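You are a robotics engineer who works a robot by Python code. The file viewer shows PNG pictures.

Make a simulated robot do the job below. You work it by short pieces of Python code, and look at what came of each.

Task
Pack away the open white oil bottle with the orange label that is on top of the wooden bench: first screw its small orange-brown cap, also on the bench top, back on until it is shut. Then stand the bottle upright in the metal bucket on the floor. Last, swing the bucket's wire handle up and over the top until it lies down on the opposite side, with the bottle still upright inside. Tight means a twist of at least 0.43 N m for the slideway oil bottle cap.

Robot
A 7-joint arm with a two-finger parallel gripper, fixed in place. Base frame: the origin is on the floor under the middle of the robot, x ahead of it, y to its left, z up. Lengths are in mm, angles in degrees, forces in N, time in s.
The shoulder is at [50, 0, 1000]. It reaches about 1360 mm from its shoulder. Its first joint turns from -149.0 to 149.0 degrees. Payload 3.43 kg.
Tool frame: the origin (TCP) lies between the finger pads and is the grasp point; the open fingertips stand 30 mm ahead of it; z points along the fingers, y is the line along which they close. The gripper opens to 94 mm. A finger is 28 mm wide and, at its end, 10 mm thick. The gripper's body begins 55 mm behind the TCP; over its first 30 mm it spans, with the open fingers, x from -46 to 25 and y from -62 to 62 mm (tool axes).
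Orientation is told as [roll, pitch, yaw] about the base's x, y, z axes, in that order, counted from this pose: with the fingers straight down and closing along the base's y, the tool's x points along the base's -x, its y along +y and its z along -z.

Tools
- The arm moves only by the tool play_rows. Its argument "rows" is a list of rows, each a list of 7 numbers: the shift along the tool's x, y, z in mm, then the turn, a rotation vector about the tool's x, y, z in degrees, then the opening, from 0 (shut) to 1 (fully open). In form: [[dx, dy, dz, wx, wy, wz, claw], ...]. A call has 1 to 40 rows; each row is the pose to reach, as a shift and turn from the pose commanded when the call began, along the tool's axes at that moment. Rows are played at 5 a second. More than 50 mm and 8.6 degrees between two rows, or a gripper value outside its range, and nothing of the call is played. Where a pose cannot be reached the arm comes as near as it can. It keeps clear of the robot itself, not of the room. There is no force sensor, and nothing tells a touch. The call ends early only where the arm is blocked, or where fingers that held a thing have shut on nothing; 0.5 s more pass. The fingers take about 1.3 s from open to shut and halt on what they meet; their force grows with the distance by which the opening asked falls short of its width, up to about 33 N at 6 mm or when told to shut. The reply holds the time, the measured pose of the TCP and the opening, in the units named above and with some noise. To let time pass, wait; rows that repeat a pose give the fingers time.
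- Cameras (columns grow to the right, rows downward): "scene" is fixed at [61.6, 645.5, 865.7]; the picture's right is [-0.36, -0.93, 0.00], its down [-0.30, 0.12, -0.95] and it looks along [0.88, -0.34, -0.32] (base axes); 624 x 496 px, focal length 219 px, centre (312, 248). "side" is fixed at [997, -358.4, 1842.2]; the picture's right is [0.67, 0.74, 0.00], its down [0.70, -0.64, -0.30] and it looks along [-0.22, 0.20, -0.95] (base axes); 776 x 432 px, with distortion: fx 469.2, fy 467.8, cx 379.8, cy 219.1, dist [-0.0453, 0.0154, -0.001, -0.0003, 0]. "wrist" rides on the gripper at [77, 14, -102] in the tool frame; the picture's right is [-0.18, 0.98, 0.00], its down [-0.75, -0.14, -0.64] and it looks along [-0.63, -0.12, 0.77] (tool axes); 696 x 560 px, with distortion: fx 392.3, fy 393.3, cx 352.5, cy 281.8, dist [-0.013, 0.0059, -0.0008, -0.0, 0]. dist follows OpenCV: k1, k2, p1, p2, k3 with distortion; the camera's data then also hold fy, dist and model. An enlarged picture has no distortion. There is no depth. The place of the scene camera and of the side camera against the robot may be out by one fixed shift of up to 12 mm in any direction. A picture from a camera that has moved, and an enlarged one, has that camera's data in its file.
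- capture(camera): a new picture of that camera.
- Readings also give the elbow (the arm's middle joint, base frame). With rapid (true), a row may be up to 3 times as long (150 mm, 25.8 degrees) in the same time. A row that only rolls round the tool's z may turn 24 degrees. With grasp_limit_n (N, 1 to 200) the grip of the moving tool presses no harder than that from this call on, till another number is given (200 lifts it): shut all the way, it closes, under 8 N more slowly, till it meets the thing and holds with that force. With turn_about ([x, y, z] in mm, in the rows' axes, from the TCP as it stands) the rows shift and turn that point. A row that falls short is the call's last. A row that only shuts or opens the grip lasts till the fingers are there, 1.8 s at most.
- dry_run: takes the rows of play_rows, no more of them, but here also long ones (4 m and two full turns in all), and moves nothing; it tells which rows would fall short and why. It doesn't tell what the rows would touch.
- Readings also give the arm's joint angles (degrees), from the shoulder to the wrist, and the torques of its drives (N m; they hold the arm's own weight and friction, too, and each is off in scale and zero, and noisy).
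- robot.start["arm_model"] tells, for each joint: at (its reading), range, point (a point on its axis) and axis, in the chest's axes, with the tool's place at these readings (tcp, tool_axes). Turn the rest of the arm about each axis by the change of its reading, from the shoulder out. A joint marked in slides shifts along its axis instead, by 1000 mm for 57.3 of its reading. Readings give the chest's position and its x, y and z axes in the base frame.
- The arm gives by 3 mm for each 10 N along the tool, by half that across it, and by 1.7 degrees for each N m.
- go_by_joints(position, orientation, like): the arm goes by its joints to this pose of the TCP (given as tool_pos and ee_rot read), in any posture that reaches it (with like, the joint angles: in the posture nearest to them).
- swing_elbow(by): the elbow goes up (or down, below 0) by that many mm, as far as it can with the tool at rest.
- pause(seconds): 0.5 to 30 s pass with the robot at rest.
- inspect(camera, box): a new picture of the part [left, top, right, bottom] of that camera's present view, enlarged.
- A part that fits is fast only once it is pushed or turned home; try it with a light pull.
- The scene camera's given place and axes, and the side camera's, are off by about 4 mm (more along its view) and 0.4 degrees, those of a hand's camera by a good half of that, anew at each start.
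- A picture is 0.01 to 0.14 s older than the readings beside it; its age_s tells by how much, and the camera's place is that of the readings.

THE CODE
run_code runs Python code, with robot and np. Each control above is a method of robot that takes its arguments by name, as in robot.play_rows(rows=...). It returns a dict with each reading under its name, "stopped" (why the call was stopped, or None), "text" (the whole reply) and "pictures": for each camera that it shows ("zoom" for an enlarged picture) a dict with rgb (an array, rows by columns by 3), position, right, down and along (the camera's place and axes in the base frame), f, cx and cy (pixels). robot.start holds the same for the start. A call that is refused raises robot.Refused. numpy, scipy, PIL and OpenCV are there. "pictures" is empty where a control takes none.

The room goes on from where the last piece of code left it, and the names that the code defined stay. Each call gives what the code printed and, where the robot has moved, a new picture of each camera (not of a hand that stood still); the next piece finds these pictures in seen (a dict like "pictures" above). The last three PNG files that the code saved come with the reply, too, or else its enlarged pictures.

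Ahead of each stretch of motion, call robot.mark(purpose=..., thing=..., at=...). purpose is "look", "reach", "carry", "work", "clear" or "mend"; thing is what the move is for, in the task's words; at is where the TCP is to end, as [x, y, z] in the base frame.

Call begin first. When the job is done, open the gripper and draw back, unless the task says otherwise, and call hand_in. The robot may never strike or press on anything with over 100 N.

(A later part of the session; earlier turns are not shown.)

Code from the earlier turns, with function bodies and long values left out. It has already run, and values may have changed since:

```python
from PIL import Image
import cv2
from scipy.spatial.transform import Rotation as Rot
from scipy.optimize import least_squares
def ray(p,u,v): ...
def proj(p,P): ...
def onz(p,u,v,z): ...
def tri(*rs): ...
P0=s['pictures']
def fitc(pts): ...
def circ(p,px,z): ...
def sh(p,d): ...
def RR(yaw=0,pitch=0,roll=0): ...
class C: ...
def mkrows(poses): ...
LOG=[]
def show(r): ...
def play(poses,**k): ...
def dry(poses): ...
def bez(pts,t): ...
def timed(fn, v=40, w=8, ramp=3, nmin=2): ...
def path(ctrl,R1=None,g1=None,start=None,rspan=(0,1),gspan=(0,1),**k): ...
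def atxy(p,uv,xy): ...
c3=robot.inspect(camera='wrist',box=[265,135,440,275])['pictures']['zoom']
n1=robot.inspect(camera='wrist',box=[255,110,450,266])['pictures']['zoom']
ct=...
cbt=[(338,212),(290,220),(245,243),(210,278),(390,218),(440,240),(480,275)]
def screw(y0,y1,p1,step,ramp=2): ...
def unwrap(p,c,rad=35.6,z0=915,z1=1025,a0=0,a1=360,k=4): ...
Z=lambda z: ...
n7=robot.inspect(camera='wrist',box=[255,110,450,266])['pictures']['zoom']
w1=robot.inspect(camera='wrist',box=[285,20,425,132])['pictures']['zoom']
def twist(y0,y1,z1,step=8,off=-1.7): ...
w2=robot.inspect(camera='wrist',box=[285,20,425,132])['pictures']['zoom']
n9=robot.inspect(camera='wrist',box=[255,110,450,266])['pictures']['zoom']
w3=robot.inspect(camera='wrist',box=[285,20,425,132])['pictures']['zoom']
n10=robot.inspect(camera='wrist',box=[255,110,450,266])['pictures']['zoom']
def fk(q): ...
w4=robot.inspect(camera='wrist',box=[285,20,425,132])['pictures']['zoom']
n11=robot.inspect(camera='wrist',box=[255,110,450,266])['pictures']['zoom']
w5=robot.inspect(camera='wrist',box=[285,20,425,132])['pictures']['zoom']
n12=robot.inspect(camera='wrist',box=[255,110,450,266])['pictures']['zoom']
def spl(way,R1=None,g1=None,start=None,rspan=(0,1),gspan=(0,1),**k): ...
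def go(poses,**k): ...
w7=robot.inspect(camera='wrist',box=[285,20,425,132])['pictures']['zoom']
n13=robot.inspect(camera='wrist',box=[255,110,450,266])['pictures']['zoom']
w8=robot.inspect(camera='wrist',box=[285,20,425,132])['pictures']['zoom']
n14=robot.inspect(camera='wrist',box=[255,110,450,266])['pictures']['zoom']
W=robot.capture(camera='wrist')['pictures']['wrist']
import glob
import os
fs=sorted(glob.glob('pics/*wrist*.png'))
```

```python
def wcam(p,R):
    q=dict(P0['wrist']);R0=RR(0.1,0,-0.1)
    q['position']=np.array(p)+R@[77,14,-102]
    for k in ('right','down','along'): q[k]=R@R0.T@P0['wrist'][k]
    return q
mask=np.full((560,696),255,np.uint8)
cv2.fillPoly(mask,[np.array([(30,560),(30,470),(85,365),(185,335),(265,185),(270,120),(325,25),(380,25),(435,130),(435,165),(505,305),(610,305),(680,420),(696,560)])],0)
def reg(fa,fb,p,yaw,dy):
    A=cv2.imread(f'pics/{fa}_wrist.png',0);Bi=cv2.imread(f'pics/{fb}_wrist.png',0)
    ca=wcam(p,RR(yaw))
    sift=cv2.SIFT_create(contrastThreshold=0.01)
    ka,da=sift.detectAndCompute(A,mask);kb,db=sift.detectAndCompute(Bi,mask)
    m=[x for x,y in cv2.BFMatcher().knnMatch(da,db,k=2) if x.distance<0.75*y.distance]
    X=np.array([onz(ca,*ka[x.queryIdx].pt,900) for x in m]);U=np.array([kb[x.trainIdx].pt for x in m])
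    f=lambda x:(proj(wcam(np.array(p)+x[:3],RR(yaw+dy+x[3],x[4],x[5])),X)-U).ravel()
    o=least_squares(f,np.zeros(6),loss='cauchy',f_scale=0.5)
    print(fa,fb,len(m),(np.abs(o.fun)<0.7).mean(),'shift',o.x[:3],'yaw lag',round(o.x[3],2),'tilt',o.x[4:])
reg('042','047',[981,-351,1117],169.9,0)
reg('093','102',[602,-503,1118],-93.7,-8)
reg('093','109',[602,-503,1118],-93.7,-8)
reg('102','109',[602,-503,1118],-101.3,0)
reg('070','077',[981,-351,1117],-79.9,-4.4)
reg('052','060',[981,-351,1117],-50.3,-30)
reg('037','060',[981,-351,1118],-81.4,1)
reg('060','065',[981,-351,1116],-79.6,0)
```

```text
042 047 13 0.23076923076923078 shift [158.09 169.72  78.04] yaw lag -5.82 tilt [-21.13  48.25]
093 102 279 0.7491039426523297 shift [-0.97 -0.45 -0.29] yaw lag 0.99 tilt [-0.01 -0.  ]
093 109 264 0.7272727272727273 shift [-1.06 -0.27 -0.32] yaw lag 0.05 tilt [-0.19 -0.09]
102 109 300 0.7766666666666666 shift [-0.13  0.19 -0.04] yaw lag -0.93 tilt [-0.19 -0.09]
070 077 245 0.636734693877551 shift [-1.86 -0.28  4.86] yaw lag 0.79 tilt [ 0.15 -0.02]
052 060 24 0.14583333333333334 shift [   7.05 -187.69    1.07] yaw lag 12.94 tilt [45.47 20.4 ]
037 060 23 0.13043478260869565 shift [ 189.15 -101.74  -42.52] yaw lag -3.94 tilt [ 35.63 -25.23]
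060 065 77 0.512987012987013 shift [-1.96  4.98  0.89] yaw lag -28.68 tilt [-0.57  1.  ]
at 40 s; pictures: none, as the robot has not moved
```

```python
def top(f,cam,c,half=260,res=0.8):
    A=cv2.imread(f'pics/{f}_wrist.png')
    g=np.arange(-half,half,res);X,Y=np.meshgrid(c[0]+g,c[1]+g)
    P=np.stack([X,Y,np.full_like(X,900)],-1).reshape(-1,3)
    uv=proj(cam,P).reshape(*X.shape,2).astype(np.float32)
    ok=(((P-cam['position'])@cam['along'])>100).reshape(X.shape)
    I=cv2.remap(A,uv[...,0],uv[...,1],cv2.INTER_LINEAR);M=cv2.remap(mask,uv[...,0],uv[...,1],cv2.INTER_NEAREST)
    h=cv2.cvtColor(I,cv2.COLOR_BGR2HSV)
    M=((M>0)&ok&(h[...,0]>8)&(h[...,0]<28)&(h[...,2]>90)&(np.hypot(X-820,Y+430)>120)).astype(np.uint8)
    M=cv2.erode(M,np.ones((15,15),np.uint8))
    G=np.log(I[...,0].astype(np.float32)+5);G=cv2.GaussianBlur(G,(0,0),1.2)-cv2.GaussianBlur(G,(0,0),6)
    return G,M,I
def reg2(fa,fb,pa,pb,ya,yb):
    Ga,Ma,Ia=top(fa,wcam(pa,RR(ya)),pa);Gb,Mb,Ib=top(fb,wcam(pb,RR(yb)),pa)
    M=cv2.erode(Ma&Mb,np.ones((7,7),np.uint8))
    cc,Wm=cv2.findTransformECC(Ga,Gb,np.eye(2,3,dtype=np.float32),cv2.MOTION_AFFINE,(3,200,1e-7),M,3)
    print(fa,fb,'cc',round(cc,2),'lag',round(-np.degrees(np.arctan2(Wm[1,0]-Wm[0,1],Wm[0,0]+Wm[1,1])),2),M.sum(),np.round(Wm[:,:2]*1000-np.eye(2)*1000).ravel())
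reg2('093','109',[602,-503,1118],[602,-503,1118],-94,-102)
reg2('070','077',[981,-351,1117],[981,-351,1116.5],-80,-84.4)
reg2('052','060',[981,-351,1116.5],[981.8,-350.6,1116.2],-50.5,-80.5)
reg2('042','047',[981,-351,1117],[981,-351,1117],169.5,169.5)
reg2('033','047',[981,-351,1119.7],[981,-351,1117],148.5,169.5)
reg2('037','060',[981,-351,1118],[981.8,-350.6,1116.2],-81.5,-80.5)
reg2('052','037',[981,-351,1116.5],[981,-351,1118],-50.5,-81.5)
reg2('060','065',[981.8,-350.6,1116.2],[983,-351,1112.4],-80.5,-80.5)
```

```text
093 109 cc 0.94 lag -0.06 64454 [-7. -9. -7. -8.]
070 077 cc 0.14 lag 3.13 15577 [-54.  48. -60.  28.]
Traceback (most recent call last):
  File "code31", line 21, in <module>
    reg2('052','060',[981,-351,1116.5],[981.8,-350.6,1116.2],-50.5,-80.5)
    ~~~~^^^^^^^^^^^^^^^^^^^^^^^^^^^^^^^^^^^^^^^^^^^^^^^^^^^^^^^^^^^^^^^^^
  File "code31", line 17, in reg2
    cc,Wm=cv2.findTransformECC(Ga,Gb,np.eye(2,3,dtype=np.float32),cv2.MOTION_AFFINE,(3,200,1e-7),M,3)
          ~~~~~~~~~~~~~~~~~~~~^^^^^^^^^^^^^^^^^^^^^^^^^^^^^^^^^^^^^^^^^^^^^^^^^^^^^^^^^^^^^^^^^^^^^^^
cv2.error: OpenCV(4.12.0) /io/opencv/modules/video/src/ecc.cpp:589: error: (-7:Iterations do not converge) The algorithm stopped before its convergence. The correlation is going to be minimized. Images may be uncorrelated or non-overlapped in function 'findTransformECC'
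at 40 s; pictures: none, as the robot has not moved
```

```python
# mend the book-keeping of the commanded pose by the unloaded readings
C.p=C.p+np.array([-0.8,1.5,0]);C.R=Rot.from_euler('xyz',[0.15,-0.15,0.25],degrees=True).as_matrix()@C.R
B=np.array([722.,-333,0])
ps=[(np.array([*C.p[:2],1112.]),C.R,0.0),(np.array([*C.p[:2],1120.]),C.R,0.0)]
ps+=spl([[604,-502,1129],[630,-473,1137],[680,-405,1137],[719,-338,1128],Z(1120)],RR(-86),0.0,start=ps[-1],v=34,ramp=2)
ps+=[(Z(1116),RR(-86),0.0),(Z(1116),RR(-86),0.46)]
robot.mark(purpose='carry',thing='white oil bottle',at=[722,-333,1116])
r=go(ps)
B=B+RR(-86)@[-2,0,0]
robot.mark(purpose='reach',thing='orange-brown cap',at=list(map(float,Z(1130))))
r=go([(Z(1124),RR(-86),0.46),(Z(1132),RR(-86),0.46),(Z(1135),RR(-86),0.46),(Z(1135),RR(-86),0.27)])
w9=robot.inspect(camera='wrist',box=[285,20,425,132])['pictures']['zoom']
n15=robot.inspect(camera='wrist',box=[255,110,450,266])['pictures']['zoom']
u,v=proj(P0['scene'],Z(1100))[0]
L8=robot.inspect(camera='scene',box=[u-30,v-24,u+30,v+24])['pictures']['zoom']
```

```text
t 43.1 stopped None pos [723.0, -331.6, 1116.0] rot [0.1, -0.1, -86.2] w 43.0 
  q [26.3, 112.9, 9.0, 9.0, -0.1, -112.8, 59.8] tau [-2.31, 27.08, 16.37, 9.54, 0.13, -0.13, -0.06]
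  cmd [ 722. -333. 1116.] [  0.   0. -86.]
t 44.6 stopped None pos [722.4, -335.5, 1135.3] rot [0.1, -0.1, -86.2] w 25.4 
  q [26.4, 114.0, 9.2, 9.2, -0.1, -114.0, 59.7] tau [-2.61, 26.92, 16.72, 10.19, 0.12, -0.13, -0.04]
  cmd [ 722.14 -335.   1135.  ] [  0.   0. -86.]
at 45 s; pictures: scene, wrist, side, 114_zoom.png, 115_zoom.png, 116_zoom.png
```

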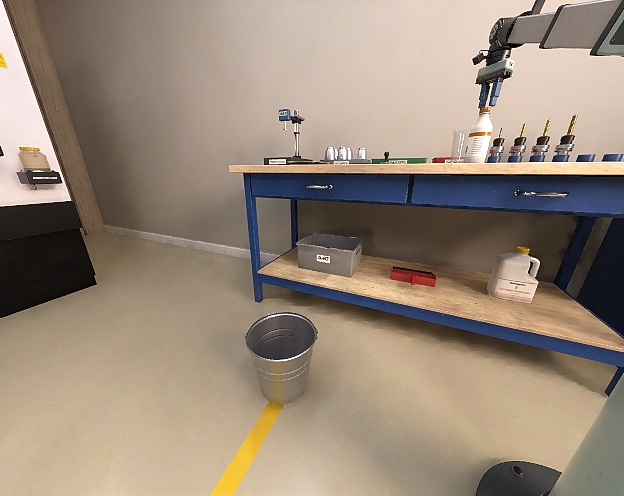

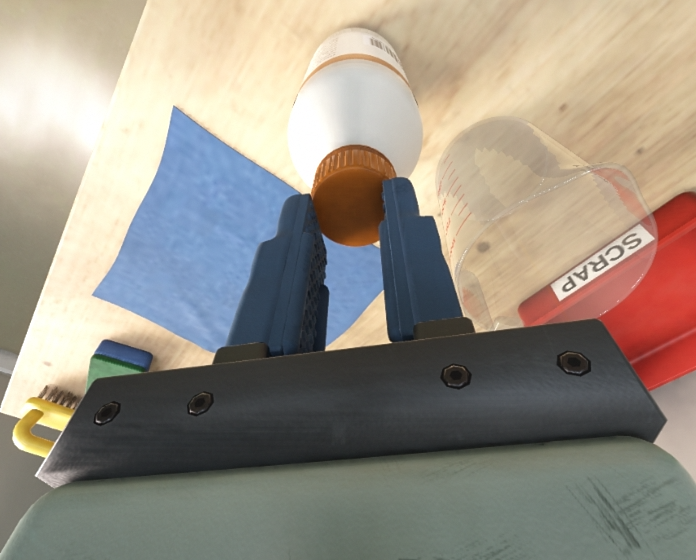

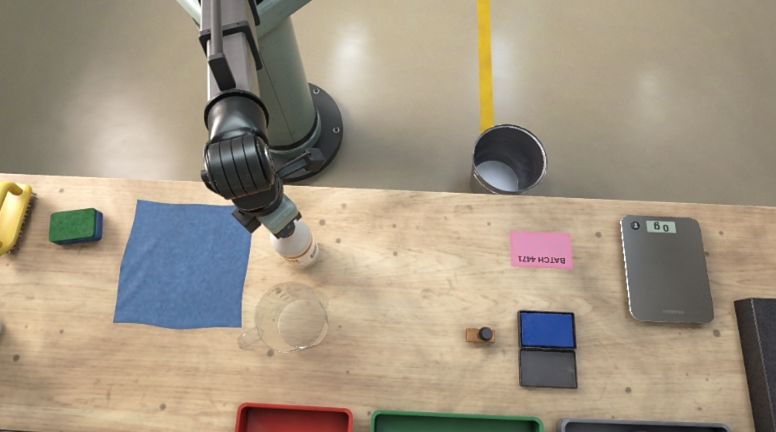

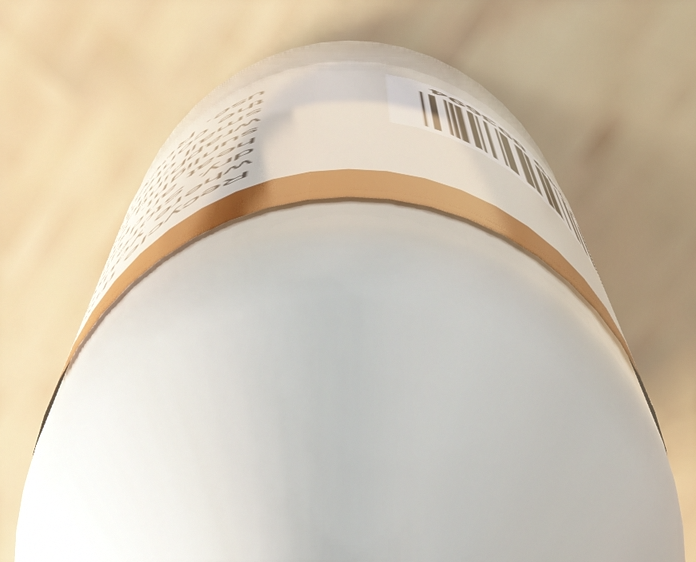

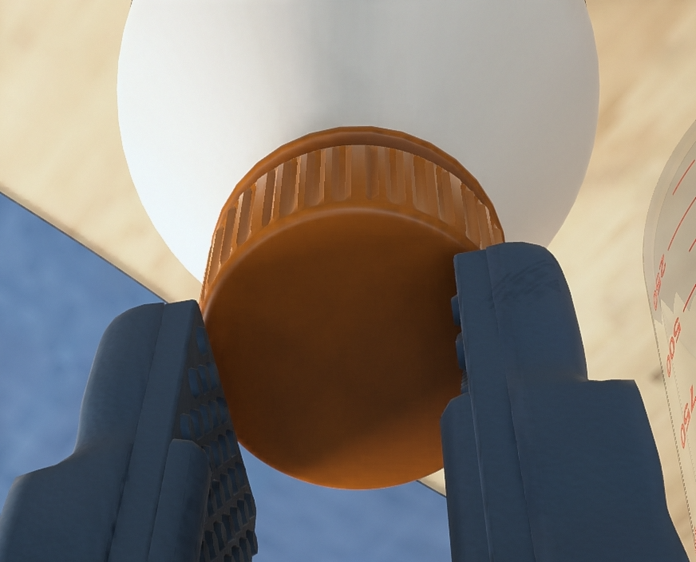

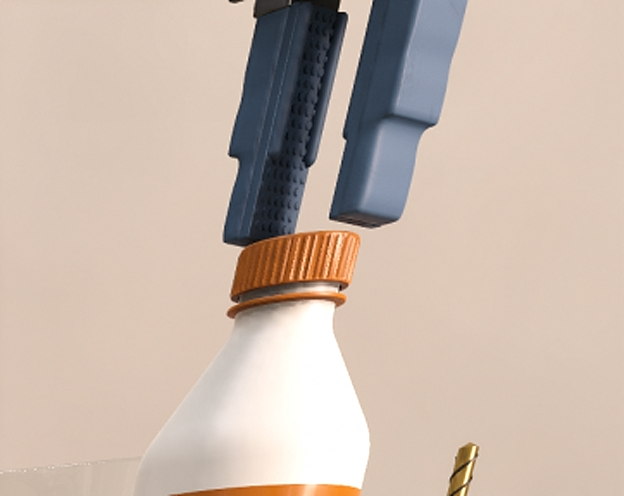

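```python
def toolcam(p):
    q=dict(p);q['position']=np.array([77,14,-102.]);R0=RR(0.1,0,-0.1)
    for k in ('right','down','along'): q[k]=R0.T@P0['wrist'][k]
    return q
tp=[(203,318),(222,265),(270,224),(345,205),(420,218),(455,238),(442,470),(400,485),(350,490),(295,479),(250,453)]
bt=[(350,145),(300,153),(255,178),(228,208),(400,150),(450,174),(480,205)]
for z in (33,34.5,36): print(z,circ(toolcam(n15),tp,z),circ(toolcam(n15),bt,z+15.3))
print('first grip',circ(toolcam(c3),ct,17.5),circ(toolcam(n1),cbt,32.8))
print('fingers',onz(toolcam(n15),197,299,30),onz(toolcam(n15),455,253,30))
d=Z(0)[:2]-P0['scene']['position'][:2];d/=np.linalg.norm(d)
print('cap top',atxy(L8,(302,232),Z(0)[:2]-17*d))
```

```text
33 (array([1.39, 0.97]), np.float64(17.518064813286617), np.float64(0.23364635967201883)) (array([1.52, 0.89]), np.float64(17.721540238133045), np.float64(0.05886944401544736))
34.5 (array([0.55, 0.82]), np.float64(17.712709977878696), np.float64(0.23624243033503842)) (array([0.77, 0.76]), np.float64(17.898401917156306), np.float64(0.05945696341679623))
36 (array([-0.29,  0.68]), np.float64(17.907355142470767), np.float64(0.2388385009980626)) (array([0.01, 0.63]), np.float64(18.07526359617961), np.float64(0.06004448281814887))
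first grip (array([ 0.89, -0.38]), np.float64(17.87325025566876), np.float64(0.14985772759408406)) (array([ 0.92, -0.34]), np.float64(17.58271944822263), np.float64(0.05430004098591608))
fingers [ 13.  -13.7  30. ] [13.03 13.27 30.  ]
cap top [ 716.15 -318.51 1102.11]
at 45 s; pictures: none, as the robot has not moved
```

```python
B=B+RR(-86)@[0.4,1.0,0]
G=0.235
robot.mark(purpose='work',thing='orange-brown cap',at=list(map(float,Z(1130))))
ps=[(Z(z),RR(-86-a),G) for z,a in [(1134,0),(1132,0),(1129,0),(1124,0),(1118,0),(1113,0),(1110.5,2),(1109,6),(1108,11),(1108,16),(1108,20),(1108,23),(1108,24),(1108,24.2)]]
r=go(ps)
w10=robot.inspect(camera='wrist',box=[285,20,425,132])['pictures']['zoom']
n16=robot.inspect(camera='wrist',box=[255,110,450,266])['pictures']['zoom']
L9=robot.inspect(camera='scene',box=[u-30,v-24,u+30,v+24])['pictures']['zoom']
Image.fromarray(np.hstack([L8['rgb'],L9['rgb']])).save('a.png')
Image.fromarray(np.hstack([n15['rgb'],n16['rgb']])).save('b.png');Image.fromarray(np.hstack([w9['rgb'],w10['rgb']])).save('c.png')
```

```text
t 47.0 stopped stopped in row 9: the arm was blocked; the commanded pose is now the measured one pos [723.3, -333.3, 1131.0] rot [0.2, -0.1, -87.7] w 22.2 
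  q [26.4, 113.8, 9.2, 9.2, 0.2, -113.6, 61.4] tau [-2.85, 23.63, 15.84, 8.7, 0.1, -0.23, 0.03]
  cmd [ 723.11 -334.53 1108.  ] [   0.     0.  -110.2]
clock: 47.0
tool_pos: [723.3, -333.3, 1131.0]
ee_rot: [0.2, -0.1, -87.7]
width: 22.2
joint angles: [26.4, 113.8, 9.2, 9.2, 0.2, -113.6, 61.4]
joint torques: [-2.85, 23.63, 15.84, 8.7, 0.1, -0.23, 0.03]
elbow: [638.4, -294.5, 1288.8]
joints allow a turn about the tool's z of: [110.0, -40.0]
chest position: [0.1, 0.5, 1000.3]
chest axes: [[1.0, 0.0, 0.0001], [0.0, 1.0, -0.0001], [-0.0001, 0.0001, 1.0]]
stopped in row 9: the arm was blocked; the commanded pose is now the measured one
at 47 s; pictures: scene, wrist, side, a.png, b.png, c.png
```

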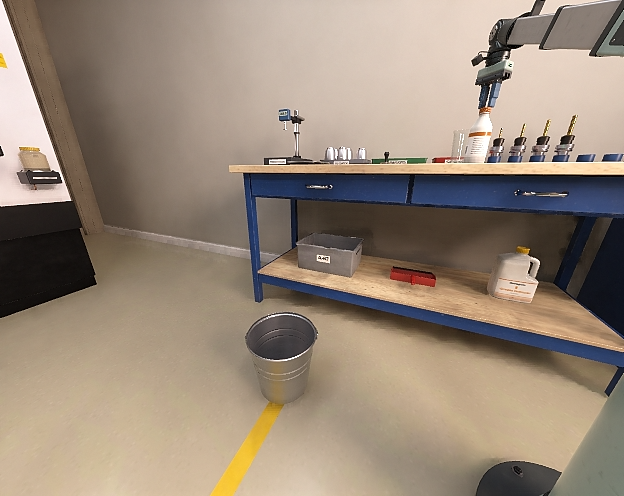

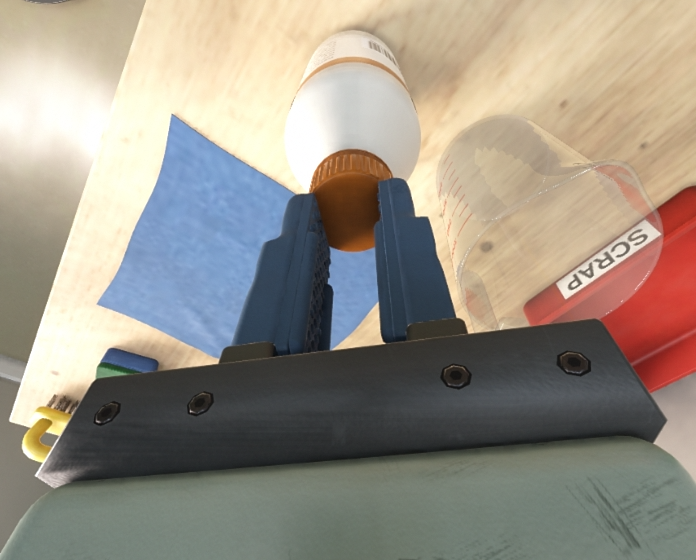

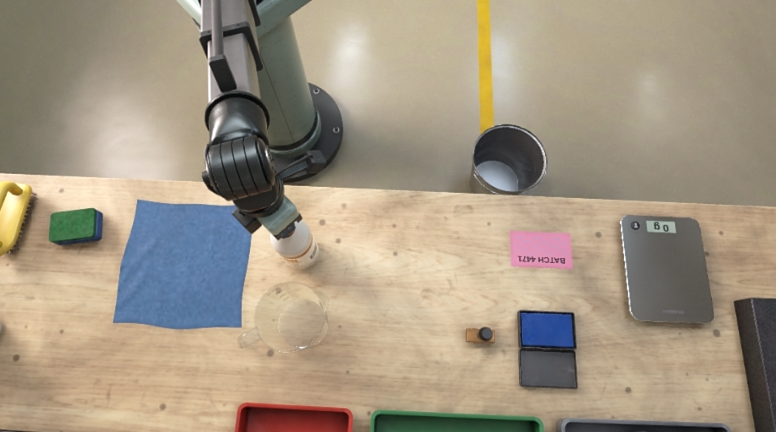

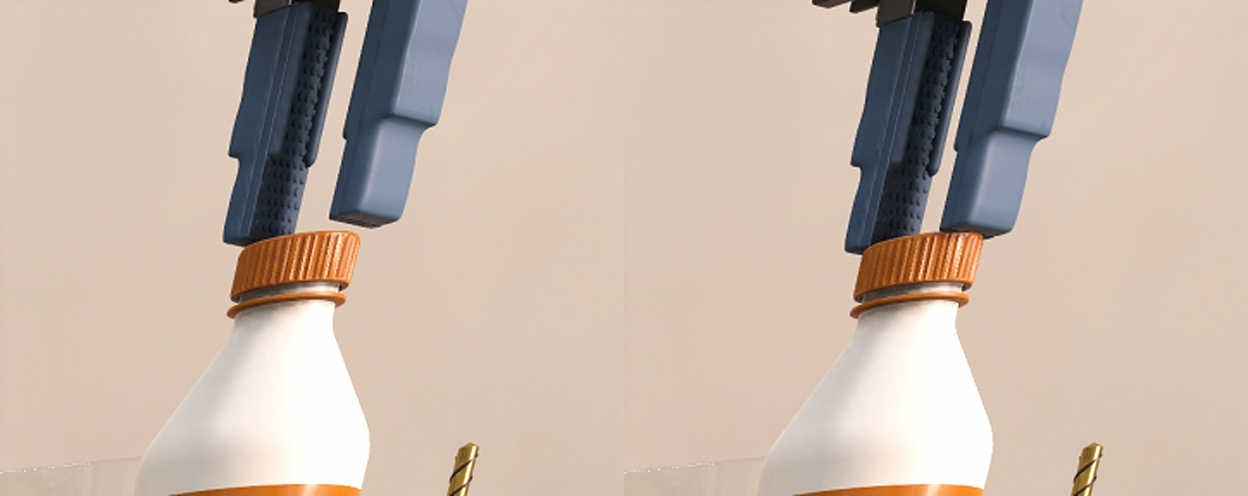

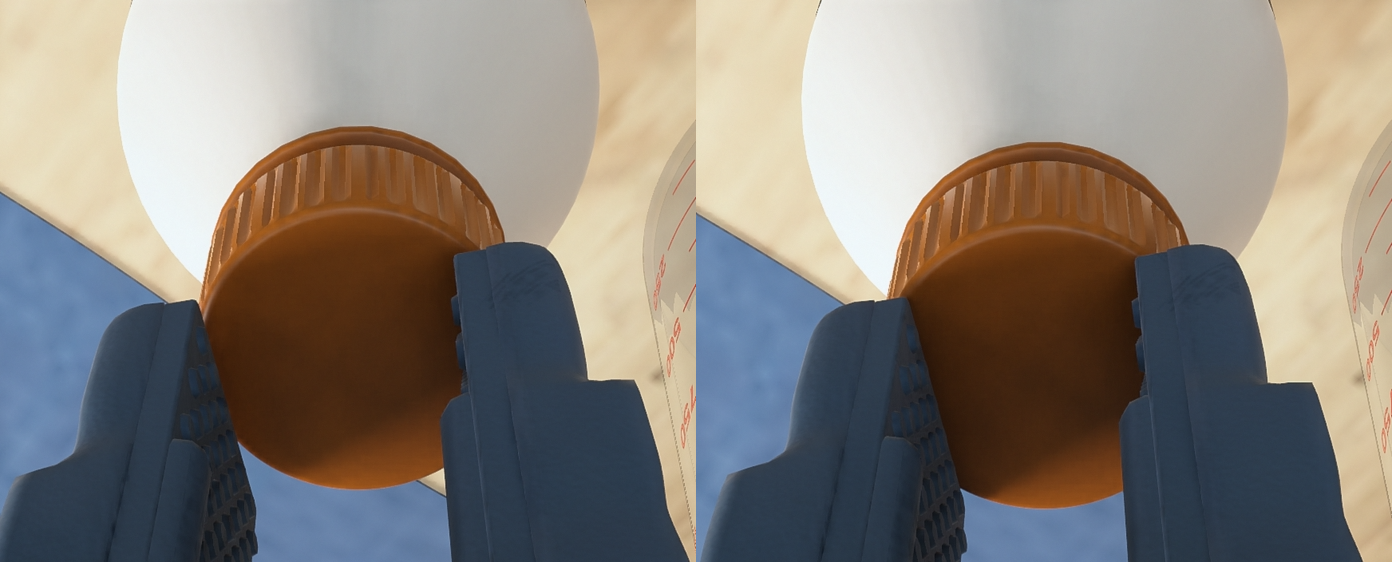

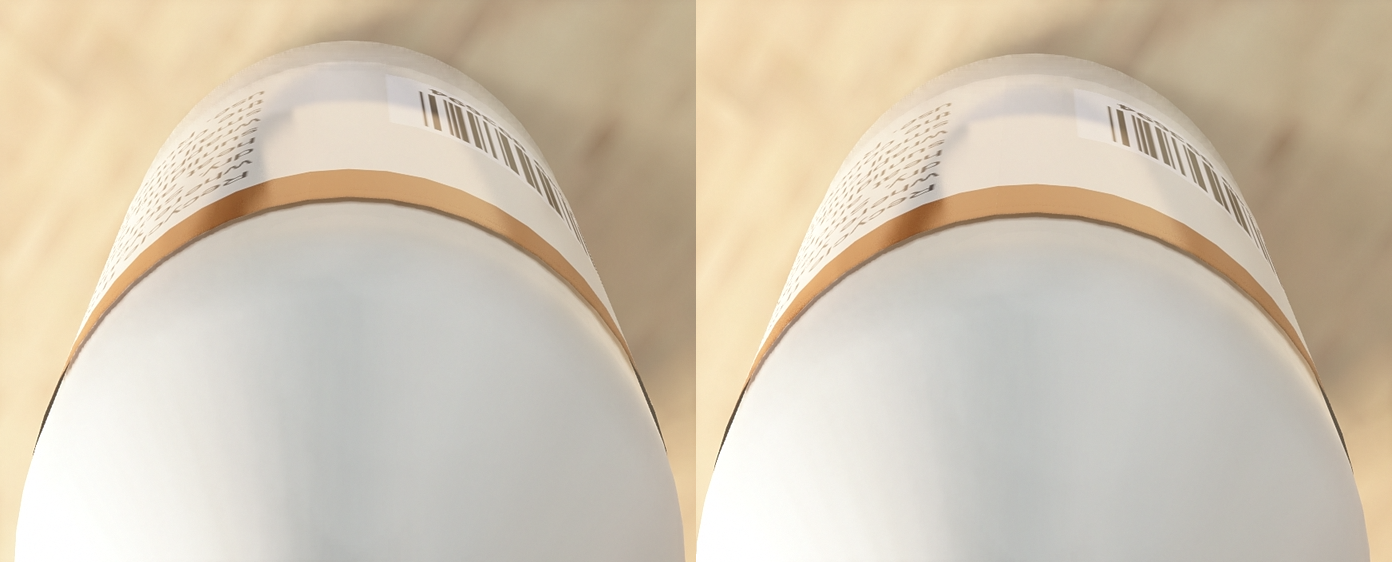

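```python
from scipy.ndimage import map_coordinates, gaussian_filter1d
def sat(p):
    I=p['rgb'].astype(float);return (I[...,0]-I[...,2])/(I[...,0]+I[...,2]+1)
def first_edge(p,us,v0,v1,th=0.3):
    Sx=cv2.GaussianBlur(sat(p),(0,0),0.8);out=[]
    for u_ in us:
        c=Sx[v0:v1,u_];i=np.argmax(c>th)
        if i>3:
            g=np.gradient(c);j=i-3+np.argmax(g[i-3:i+4]);d=(g[j-1]-g[j+1])/(2*(g[j-1]-2*g[j]+g[j+1]))
            out.append((u_,v0+j+d))
    return out
def fit3(q,px,rad,z0):
    f=lambda x:[np.linalg.norm(onz(q,a,b,x[2])[:2]-x[:2])-rad for a,b in px]
    o=least_squares(f,[0,0,z0],loss='soft_l1',f_scale=0.1);return o.x,np.std(o.fun)
def prof(q,c,rad,zs,A):
    G=q['rgb'].astype(float).sum(2);out=[]
    for z in zs:
        uv=proj(q,np.stack([c[0]+rad*np.cos(np.radians(A)),c[1]+rad*np.sin(np.radians(A)),np.full_like(A,z)],1))
        out.append(map_coordinates(G,[uv[:,1],uv[:,0]],order=1))
    return np.array(out)
A=np.arange(-30,50,0.1)
def state(n,w):
    q=toolcam(n);c,e=fit3(q,first_edge(n,range(225,480,6),100,340),18.1,36)
    U=prof(q,c,17.5,c[2]-np.arange(7,15,0.25),A);g=np.abs(gaussian_filter1d(np.log(U.mean(0)),2,order=1))
    q2=toolcam(w);px=first_edge(w,range(130,570,8),140,400,0.2)
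    o=least_squares(lambda x:[np.linalg.norm(onz(q2,a,b,c[2]+77)[:2]-x)-35.8 for a,b in px],[0,0],loss='soft_l1',f_scale=0.1)
    V=prof(q2,o.x,35.8,c[2]+np.arange(114,130,0.5),A)
    return dict(c=c,e=e,c2=o.x,e2=np.std(o.fun),U=U,V=V,g=g)
ST=[state(*x) for x in [(n7,w1),(n9,w2),(n10,w3),(n11,w4),(n12,w5),(n13,w7),(n14,w8),(n15,w9),(n16,w10)]]
def nrm(U): return np.clip((U-U.mean())/U.std()*50+128,0,255).astype(np.uint8)
def lab(s_):
    a=s_['V'].mean(0);a=a-gaussian_filter1d(a,25);return a
def xc(a,b,m=70):
    k=np.arange(-m,m+1);c=[np.dot(a[100:-100],np.roll(b,-i)[100:-100]) for i in k];return k[np.argmax(c)]*0.1
rows=[]
for s_ in ST:
    dl=xc(lab(ST[1]),lab(s_));g=lambda x:np.sqrt(x['g'])-np.sqrt(x['g']).mean()
    dc=xc(g(ST[1]),g(s_),25)
    print(s_['c'],round(s_['e'],2),s_['c2'],round(s_['e2'],2),'label',round(dl,1),'cap',round(dc,1),'rel',round(dc-dl,1))
    rows+= [np.roll(nrm(s_['U']),-int(round(dl*10)),1),np.roll(nrm(s_['V']),-int(round(dl*10)),1)[:12]]
Image.fromarray(np.vstack(rows)).resize((1200,800)).save('a.png')
```

```text
code35:25: RuntimeWarning: divide by zero encountered in log
  U=prof(q,c,17.5,c[2]-np.arange(7,15,0.25),A);g=np.abs(gaussian_filter1d(np.log(U.mean(0)),2,order=1))
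[-2.48 -0.57 38.22] 0.03 [-0.73  0.47] 0.04 label 4.1 cap 0.5 rel -3.6
[-2.68 -0.65 38.01] 0.03 [-0.67 -0.15] 0.91 label 0.0 cap 0.0 rel 0.0
[-2.73 -0.7  34.13] 0.03 [-0.51 -0.05] 0.05 label -0.5 cap -1.1 rel -0.6
[-3.13 -0.58 38.69] 0.02 [-1.36  0.55] 0.85 label 0.3 cap -1.0 rel -1.3
[-3.2  -0.65 38.83] 0.03 [-1.34  0.07] 0.05 label -0.3 cap -0.8 rel -0.5
[-3.45 -0.68 39.39] 0.03 [-1.88  0.38] 0.02 label 0.2 cap 0.0 rel -0.2
[-3.38 -0.66 39.08] 0.03 [-1.82  0.35] 0.02 label 0.2 cap 0.2 rel 0.0
[  94.95   16.34 -102.  ] 0.0 [28.12  5.82] 0.59 label 5.3 cap -2.5 rel -7.8
code35:31: RuntimeWarning: invalid value encountered in divide
  def nrm(U): return np.clip((U-U.mean())/U.std()*50+128,0,255).astype(np.uint8)
code35:31: RuntimeWarning: invalid value encountered in cast
  def nrm(U): return np.clip((U-U.mean())/U.std()*50+128,0,255).astype(np.uint8)
[  94.66   17.98 -102.  ] 0.0 [27.98  4.19] 0.58 label 5.0 cap -2.5 rel -7.5
at 47 s; pictures: a.png
```

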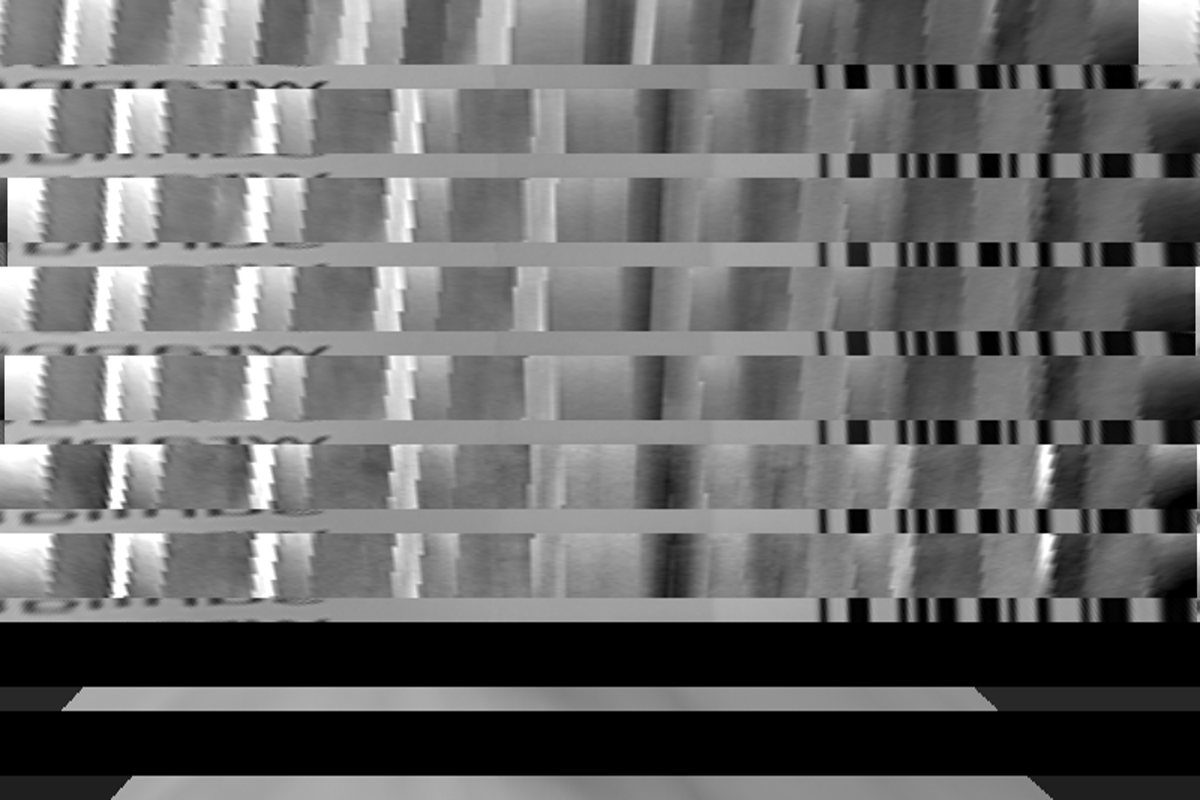

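```python
def state(n,w,z0=52,us=range(260,440,4),v0=90):
    q=toolcam(n);px=first_edge(n,us,v0,340)
    o=least_squares(lambda x:[np.linalg.norm(onz(q,a,b,x[2])[:2]-x[:2])-18.1 for a,b in px]+[(x[2]-z0)*0.1],[0,0,z0],loss='cauchy',f_scale=0.2);c=o.x;e=np.std(o.fun)
    U=prof(q,c,17.5,c[2]-np.arange(7,15,0.25),A);g=np.abs(gaussian_filter1d(np.log(U.mean(0)+1),2,order=1))
    q2=toolcam(w);px=first_edge(w,range(200,520,6),140,400,0.25)
    o=least_squares(lambda x:[np.linalg.norm(onz(q2,a,b,c[2]+77)[:2]-x)-35.8 for a,b in px],[0,0],loss='cauchy',f_scale=0.2)
    V=prof(q2,o.x,35.8,c[2]+np.arange(114,130,0.5),A)
    return dict(c=c,e=e,c2=o.x,e2=np.std(o.fun),U=U,V=V,g=g)
ST[-2:]=[state(n15,w9,55),state(n16,w10,51)]
def report(SS):
    rows=[]
    for s_ in SS:
        dl=xc(lab(ST[1]),lab(s_));g=lambda x:np.sqrt(x['g'])-np.sqrt(x['g']).mean()
        dc=xc(g(ST[1]),g(s_),35)
        print(s_['c'],round(s_['e'],2),s_['c2'],round(s_['e2'],2),'label',round(dl,1),'cap',round(dc,1),'rel',round(dc-dl,1))
        rows+= [np.roll(nrm(s_['U']),-int(round(dl*10)),1),np.roll(nrm(s_['V']),-int(round(dl*10)),1)[:12]]
    Image.fromarray(np.vstack(rows)).resize((1200,88*len(SS))).save('a.png')
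report(ST)
```

```text
[-2.48 -0.57 38.22] 0.03 [-0.73  0.47] 0.04 label 4.1 cap 0.5 rel -3.6
[-2.68 -0.65 38.01] 0.03 [-0.67 -0.15] 0.91 label 0.0 cap 0.0 rel 0.0
[-2.73 -0.7  34.13] 0.03 [-0.51 -0.05] 0.05 label -0.5 cap -1.1 rel -0.6
[-3.13 -0.58 38.69] 0.02 [-1.36  0.55] 0.85 label 0.3 cap -1.0 rel -1.3
[-3.2  -0.65 38.83] 0.03 [-1.34  0.07] 0.05 label -0.3 cap -0.8 rel -0.5
[-3.45 -0.68 39.39] 0.03 [-1.88  0.38] 0.02 label 0.2 cap 0.0 rel -0.2
[-3.38 -0.66 39.08] 0.03 [-1.82  0.35] 0.02 label 0.2 cap 0.2 rel 0.0
[ 0.39  1.1  55.24] 0.03 [1.66 1.98] 0.02 label 1.2 cap 0.4 rel -0.8
[ 0.27 -0.15 51.48] 0.03 [1.2  0.44] 0.02 label 1.6 cap 2.4 rel 0.8
at 47 s; pictures: a.png
```

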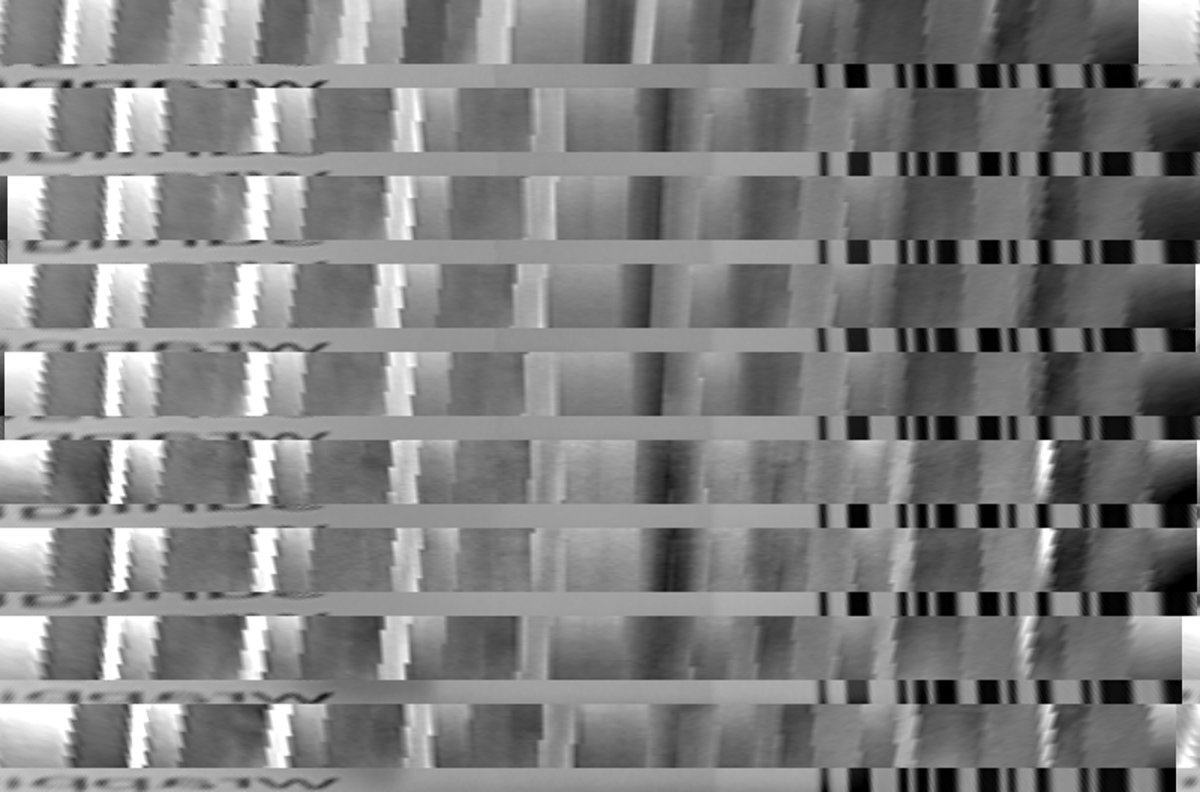

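```python
C.p=np.array([723.1,-334.3,1129.0]);C.R=RR(-87.7,0,0.1);C.g=G
B=np.array([723.1,-334.3,0]);Y=-87.7
Fz=lambda r:(26.95-r['joint torques'][1])/0.7515
r=go([(Z(z),RR(Y),G) for z in (1125,1120,1116,1114,1113.5)])
F=Fz(r);print('F',F)
assert not r['stopped']
k=(F-4.4)/15.5;zt=1113.5-(46.5-F)/k;print(k,zt)
zt=max(zt,1108)
ps=[(Z(z),RR(Y-a),G) for z,a in [((1113.5+zt)/2,2),(zt,6),(zt,12),(zt,18),(zt,23),(zt,26),(zt,27.5),(zt,28)]]
r=go(ps);print('F',Fz(r))
if not r['stopped']:
    r=robot.pause(seconds=0.5);show(r)
w11=robot.inspect(camera='wrist',box=[285,20,425,132])['pictures']['zoom']
n17=robot.inspect(camera='wrist',box=[255,110,450,266])['pictures']['zoom']
Image.fromarray(np.hstack([n16['rgb'],n17['rgb']])).save('b.png');Image.fromarray(np.hstack([w10['rgb'],w11['rgb']])).save('c.png')
ST.append(state(n17,w11,50));report(ST[-4:])
```

```text
t 48.1 stopped None pos [723.5, -333.7, 1130.6] rot [0.3, 0.3, -87.8] w 22.3 
  q [26.5, 113.7, 9.2, 9.2, 0.3, -113.6, 61.5] tau [-1.37, -1.1, 4.74, -2.64, -0.14, 0.29, -0.08]
  cmd [ 723.1 -334.3 1113.5] [  0.    0.  -87.7]
F 37.32534930139721
2.1242160839611106 1109.1809240039768
t 49.9 stopped None pos [723.0, -334.2, 1132.3] rot [0.2, 0.2, -115.1] w 22.3 
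  q [26.5, 113.7, 9.2, 9.2, 0.2, -113.6, 88.6] tau [-2.47, -10.62, -2.37, -10.14, -0.01, -0.24, 0.42]
  cmd [ 723.1  -334.3  1109.18] [   0.     0.  -115.7]
F 49.99334664005323
t 50.4 stopped None pos [722.9, -334.1, 1132.3] rot [0.3, 0.2, -115.3] w 22.3 
  q [26.5, 113.7, 9.2, 9.2, 0.3, -113.5, 88.9] tau [-2.52, -10.6, -1.95, -9.61, 0.02, -0.11, 0.38]
  cmd [ 723.1  -334.3  1109.18] [   0.     0.  -115.7]
[-3.38 -0.66 39.08] 0.03 [-1.82  0.35] 0.02 label 0.2 cap 0.2 rel 0.0
[ 0.39  1.1  55.24] 0.03 [1.66 1.98] 0.02 label 1.2 cap 0.4 rel -0.8
[ 0.27 -0.15 51.48] 0.03 [1.2  0.44] 0.02 label 1.6 cap 2.4 rel 0.8
[ 0.44 -0.21 50.64] 0.04 [1.08 0.24] 0.02 label 0.3 cap 1.6 rel 1.3
at 50 s; pictures: scene, wrist, side, b.png, c.png, a.png
```

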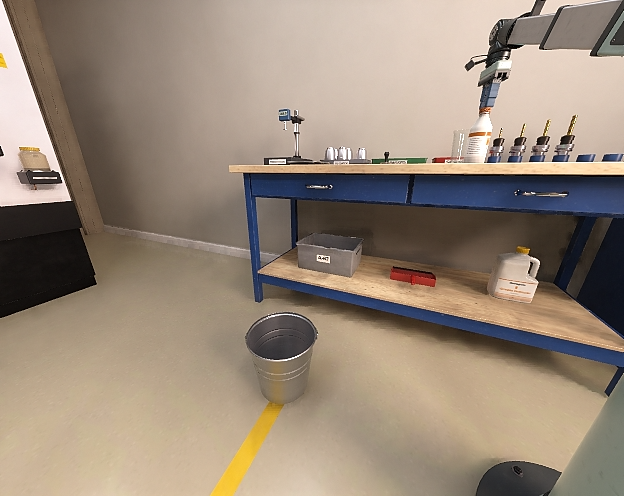

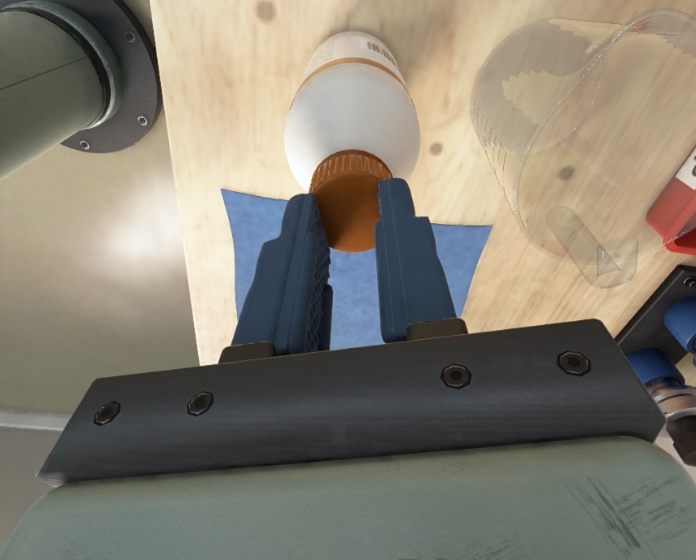

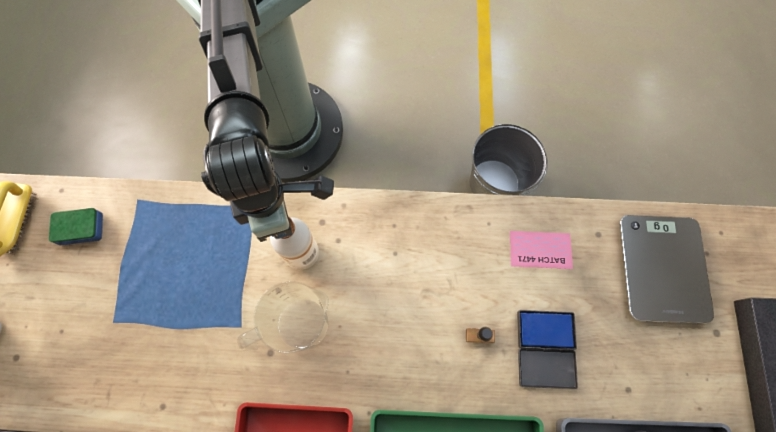

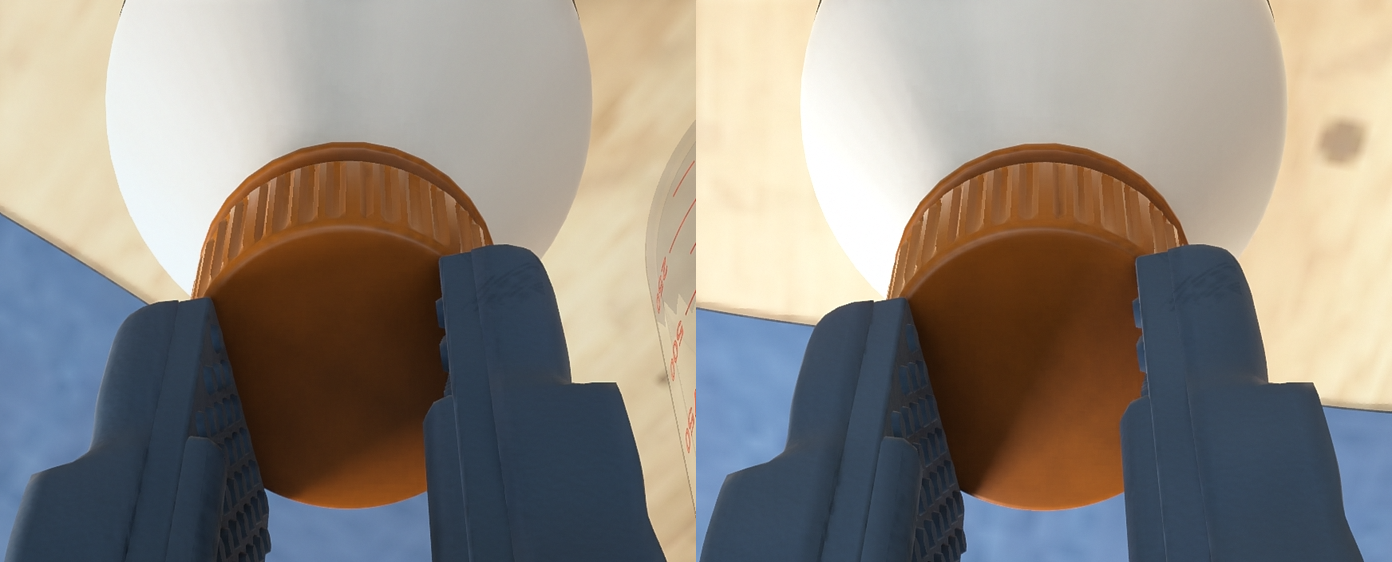

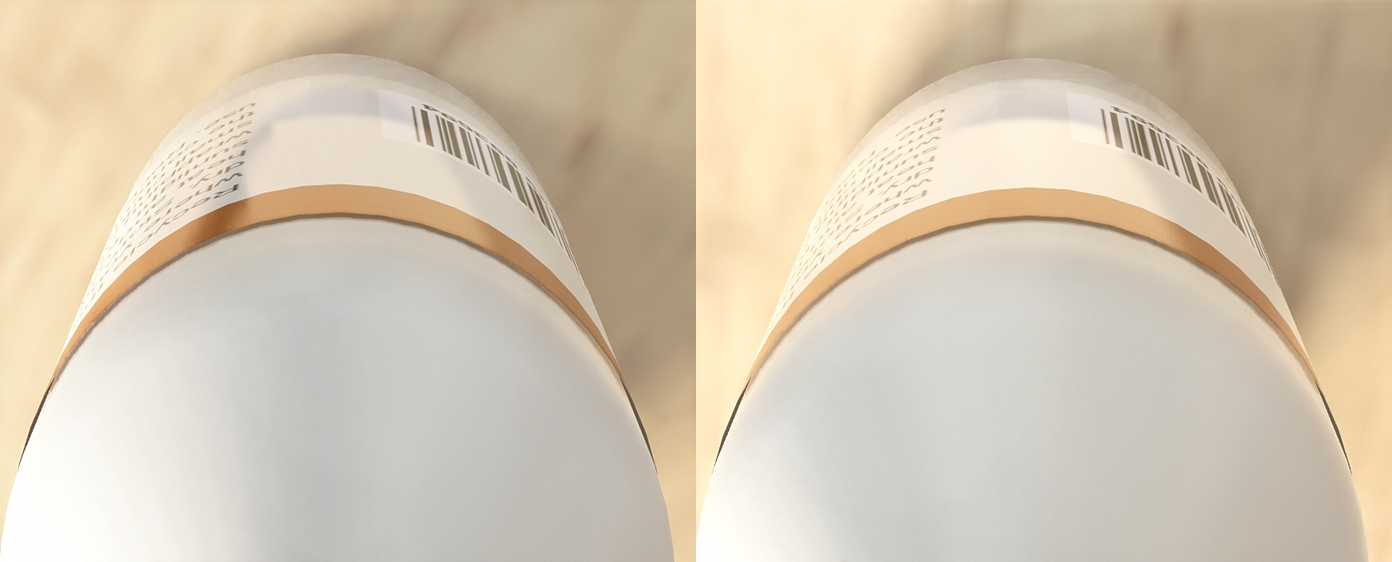

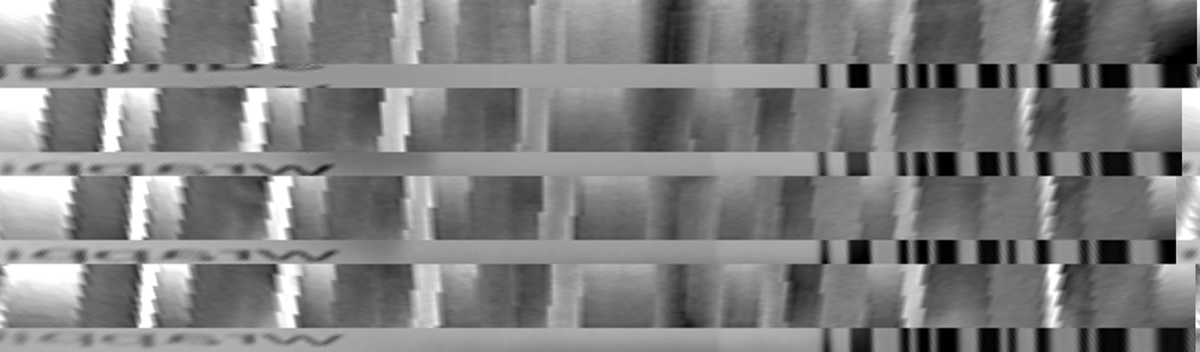

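```python
Y=-115.7
r=go([(Z(zt-d),RR(Y-a),G) for d,a in [(2.5,2.5),(5,5),(5,6.5)]]);print('F',Fz(r))
w12=robot.inspect(camera='wrist',box=[285,20,425,132])['pictures']['zoom']
n18=robot.inspect(camera='wrist',box=[255,110,450,266])['pictures']['zoom']
Image.fromarray(np.hstack([n17['rgb'],n18['rgb']])).save('b.png');Image.fromarray(np.hstack([w11['rgb'],w12['rgb']])).save('c.png')
ST.append(state(n18,w12,50.5));report(ST[-4:])
```

```text
t 51.2 stopped stopped in row 2: the arm was blocked; the commanded pose is now the measured one pos [723.5, -334.8, 1130.1] rot [0.1, 0.2, -116.3] w 22.2 
  q [26.5, 113.8, 9.2, 9.2, 0.2, -113.7, 89.9] tau [-2.54, 20.19, 13.98, 6.85, 0.12, -0.08, 0.06]
  cmd [ 723.1  -334.3  1104.18] [   0.     0.  -122.2]
clock: 51.2
tool_pos: [723.5, -334.8, 1130.1]
ee_rot: [0.1, 0.2, -116.3]
width: 22.2
joint angles: [26.5, 113.8, 9.2, 9.2, 0.2, -113.7, 89.9]
joint torques: [-2.54, 20.19, 13.98, 6.85, 0.12, -0.08, 0.06]
elbow: [644.1, -292.9, 1289.5]
joints allow a turn about the tool's z of: [80.0, -60.0]
chest position: [0.0, 0.6, 1000.3]
chest axes: [[1.0, 0.0, 0.0002], [0.0, 1.0, -0.0001], [-0.0002, 0.0001, 1.0]]
stopped in row 2: the arm was blocked; the commanded pose is now the measured one
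F 8.995342648037257
[ 0.39  1.1  55.24] 0.03 [1.66 1.98] 0.02 label 1.2 cap 0.4 rel -0.8
[ 0.27 -0.15 51.48] 0.03 [1.2  0.44] 0.02 label 1.6 cap 2.4 rel 0.8
[ 0.44 -0.21 50.64] 0.04 [1.08 0.24] 0.02 label 0.3 cap 1.6 rel 1.3
[ 0.31 -1.13 50.99] 0.03 [ 0.93 -0.36] 0.02 label 0.6 cap 2.1 rel 1.5
at 51 s; pictures: scene, wrist, side, b.png, c.png, a.png
```

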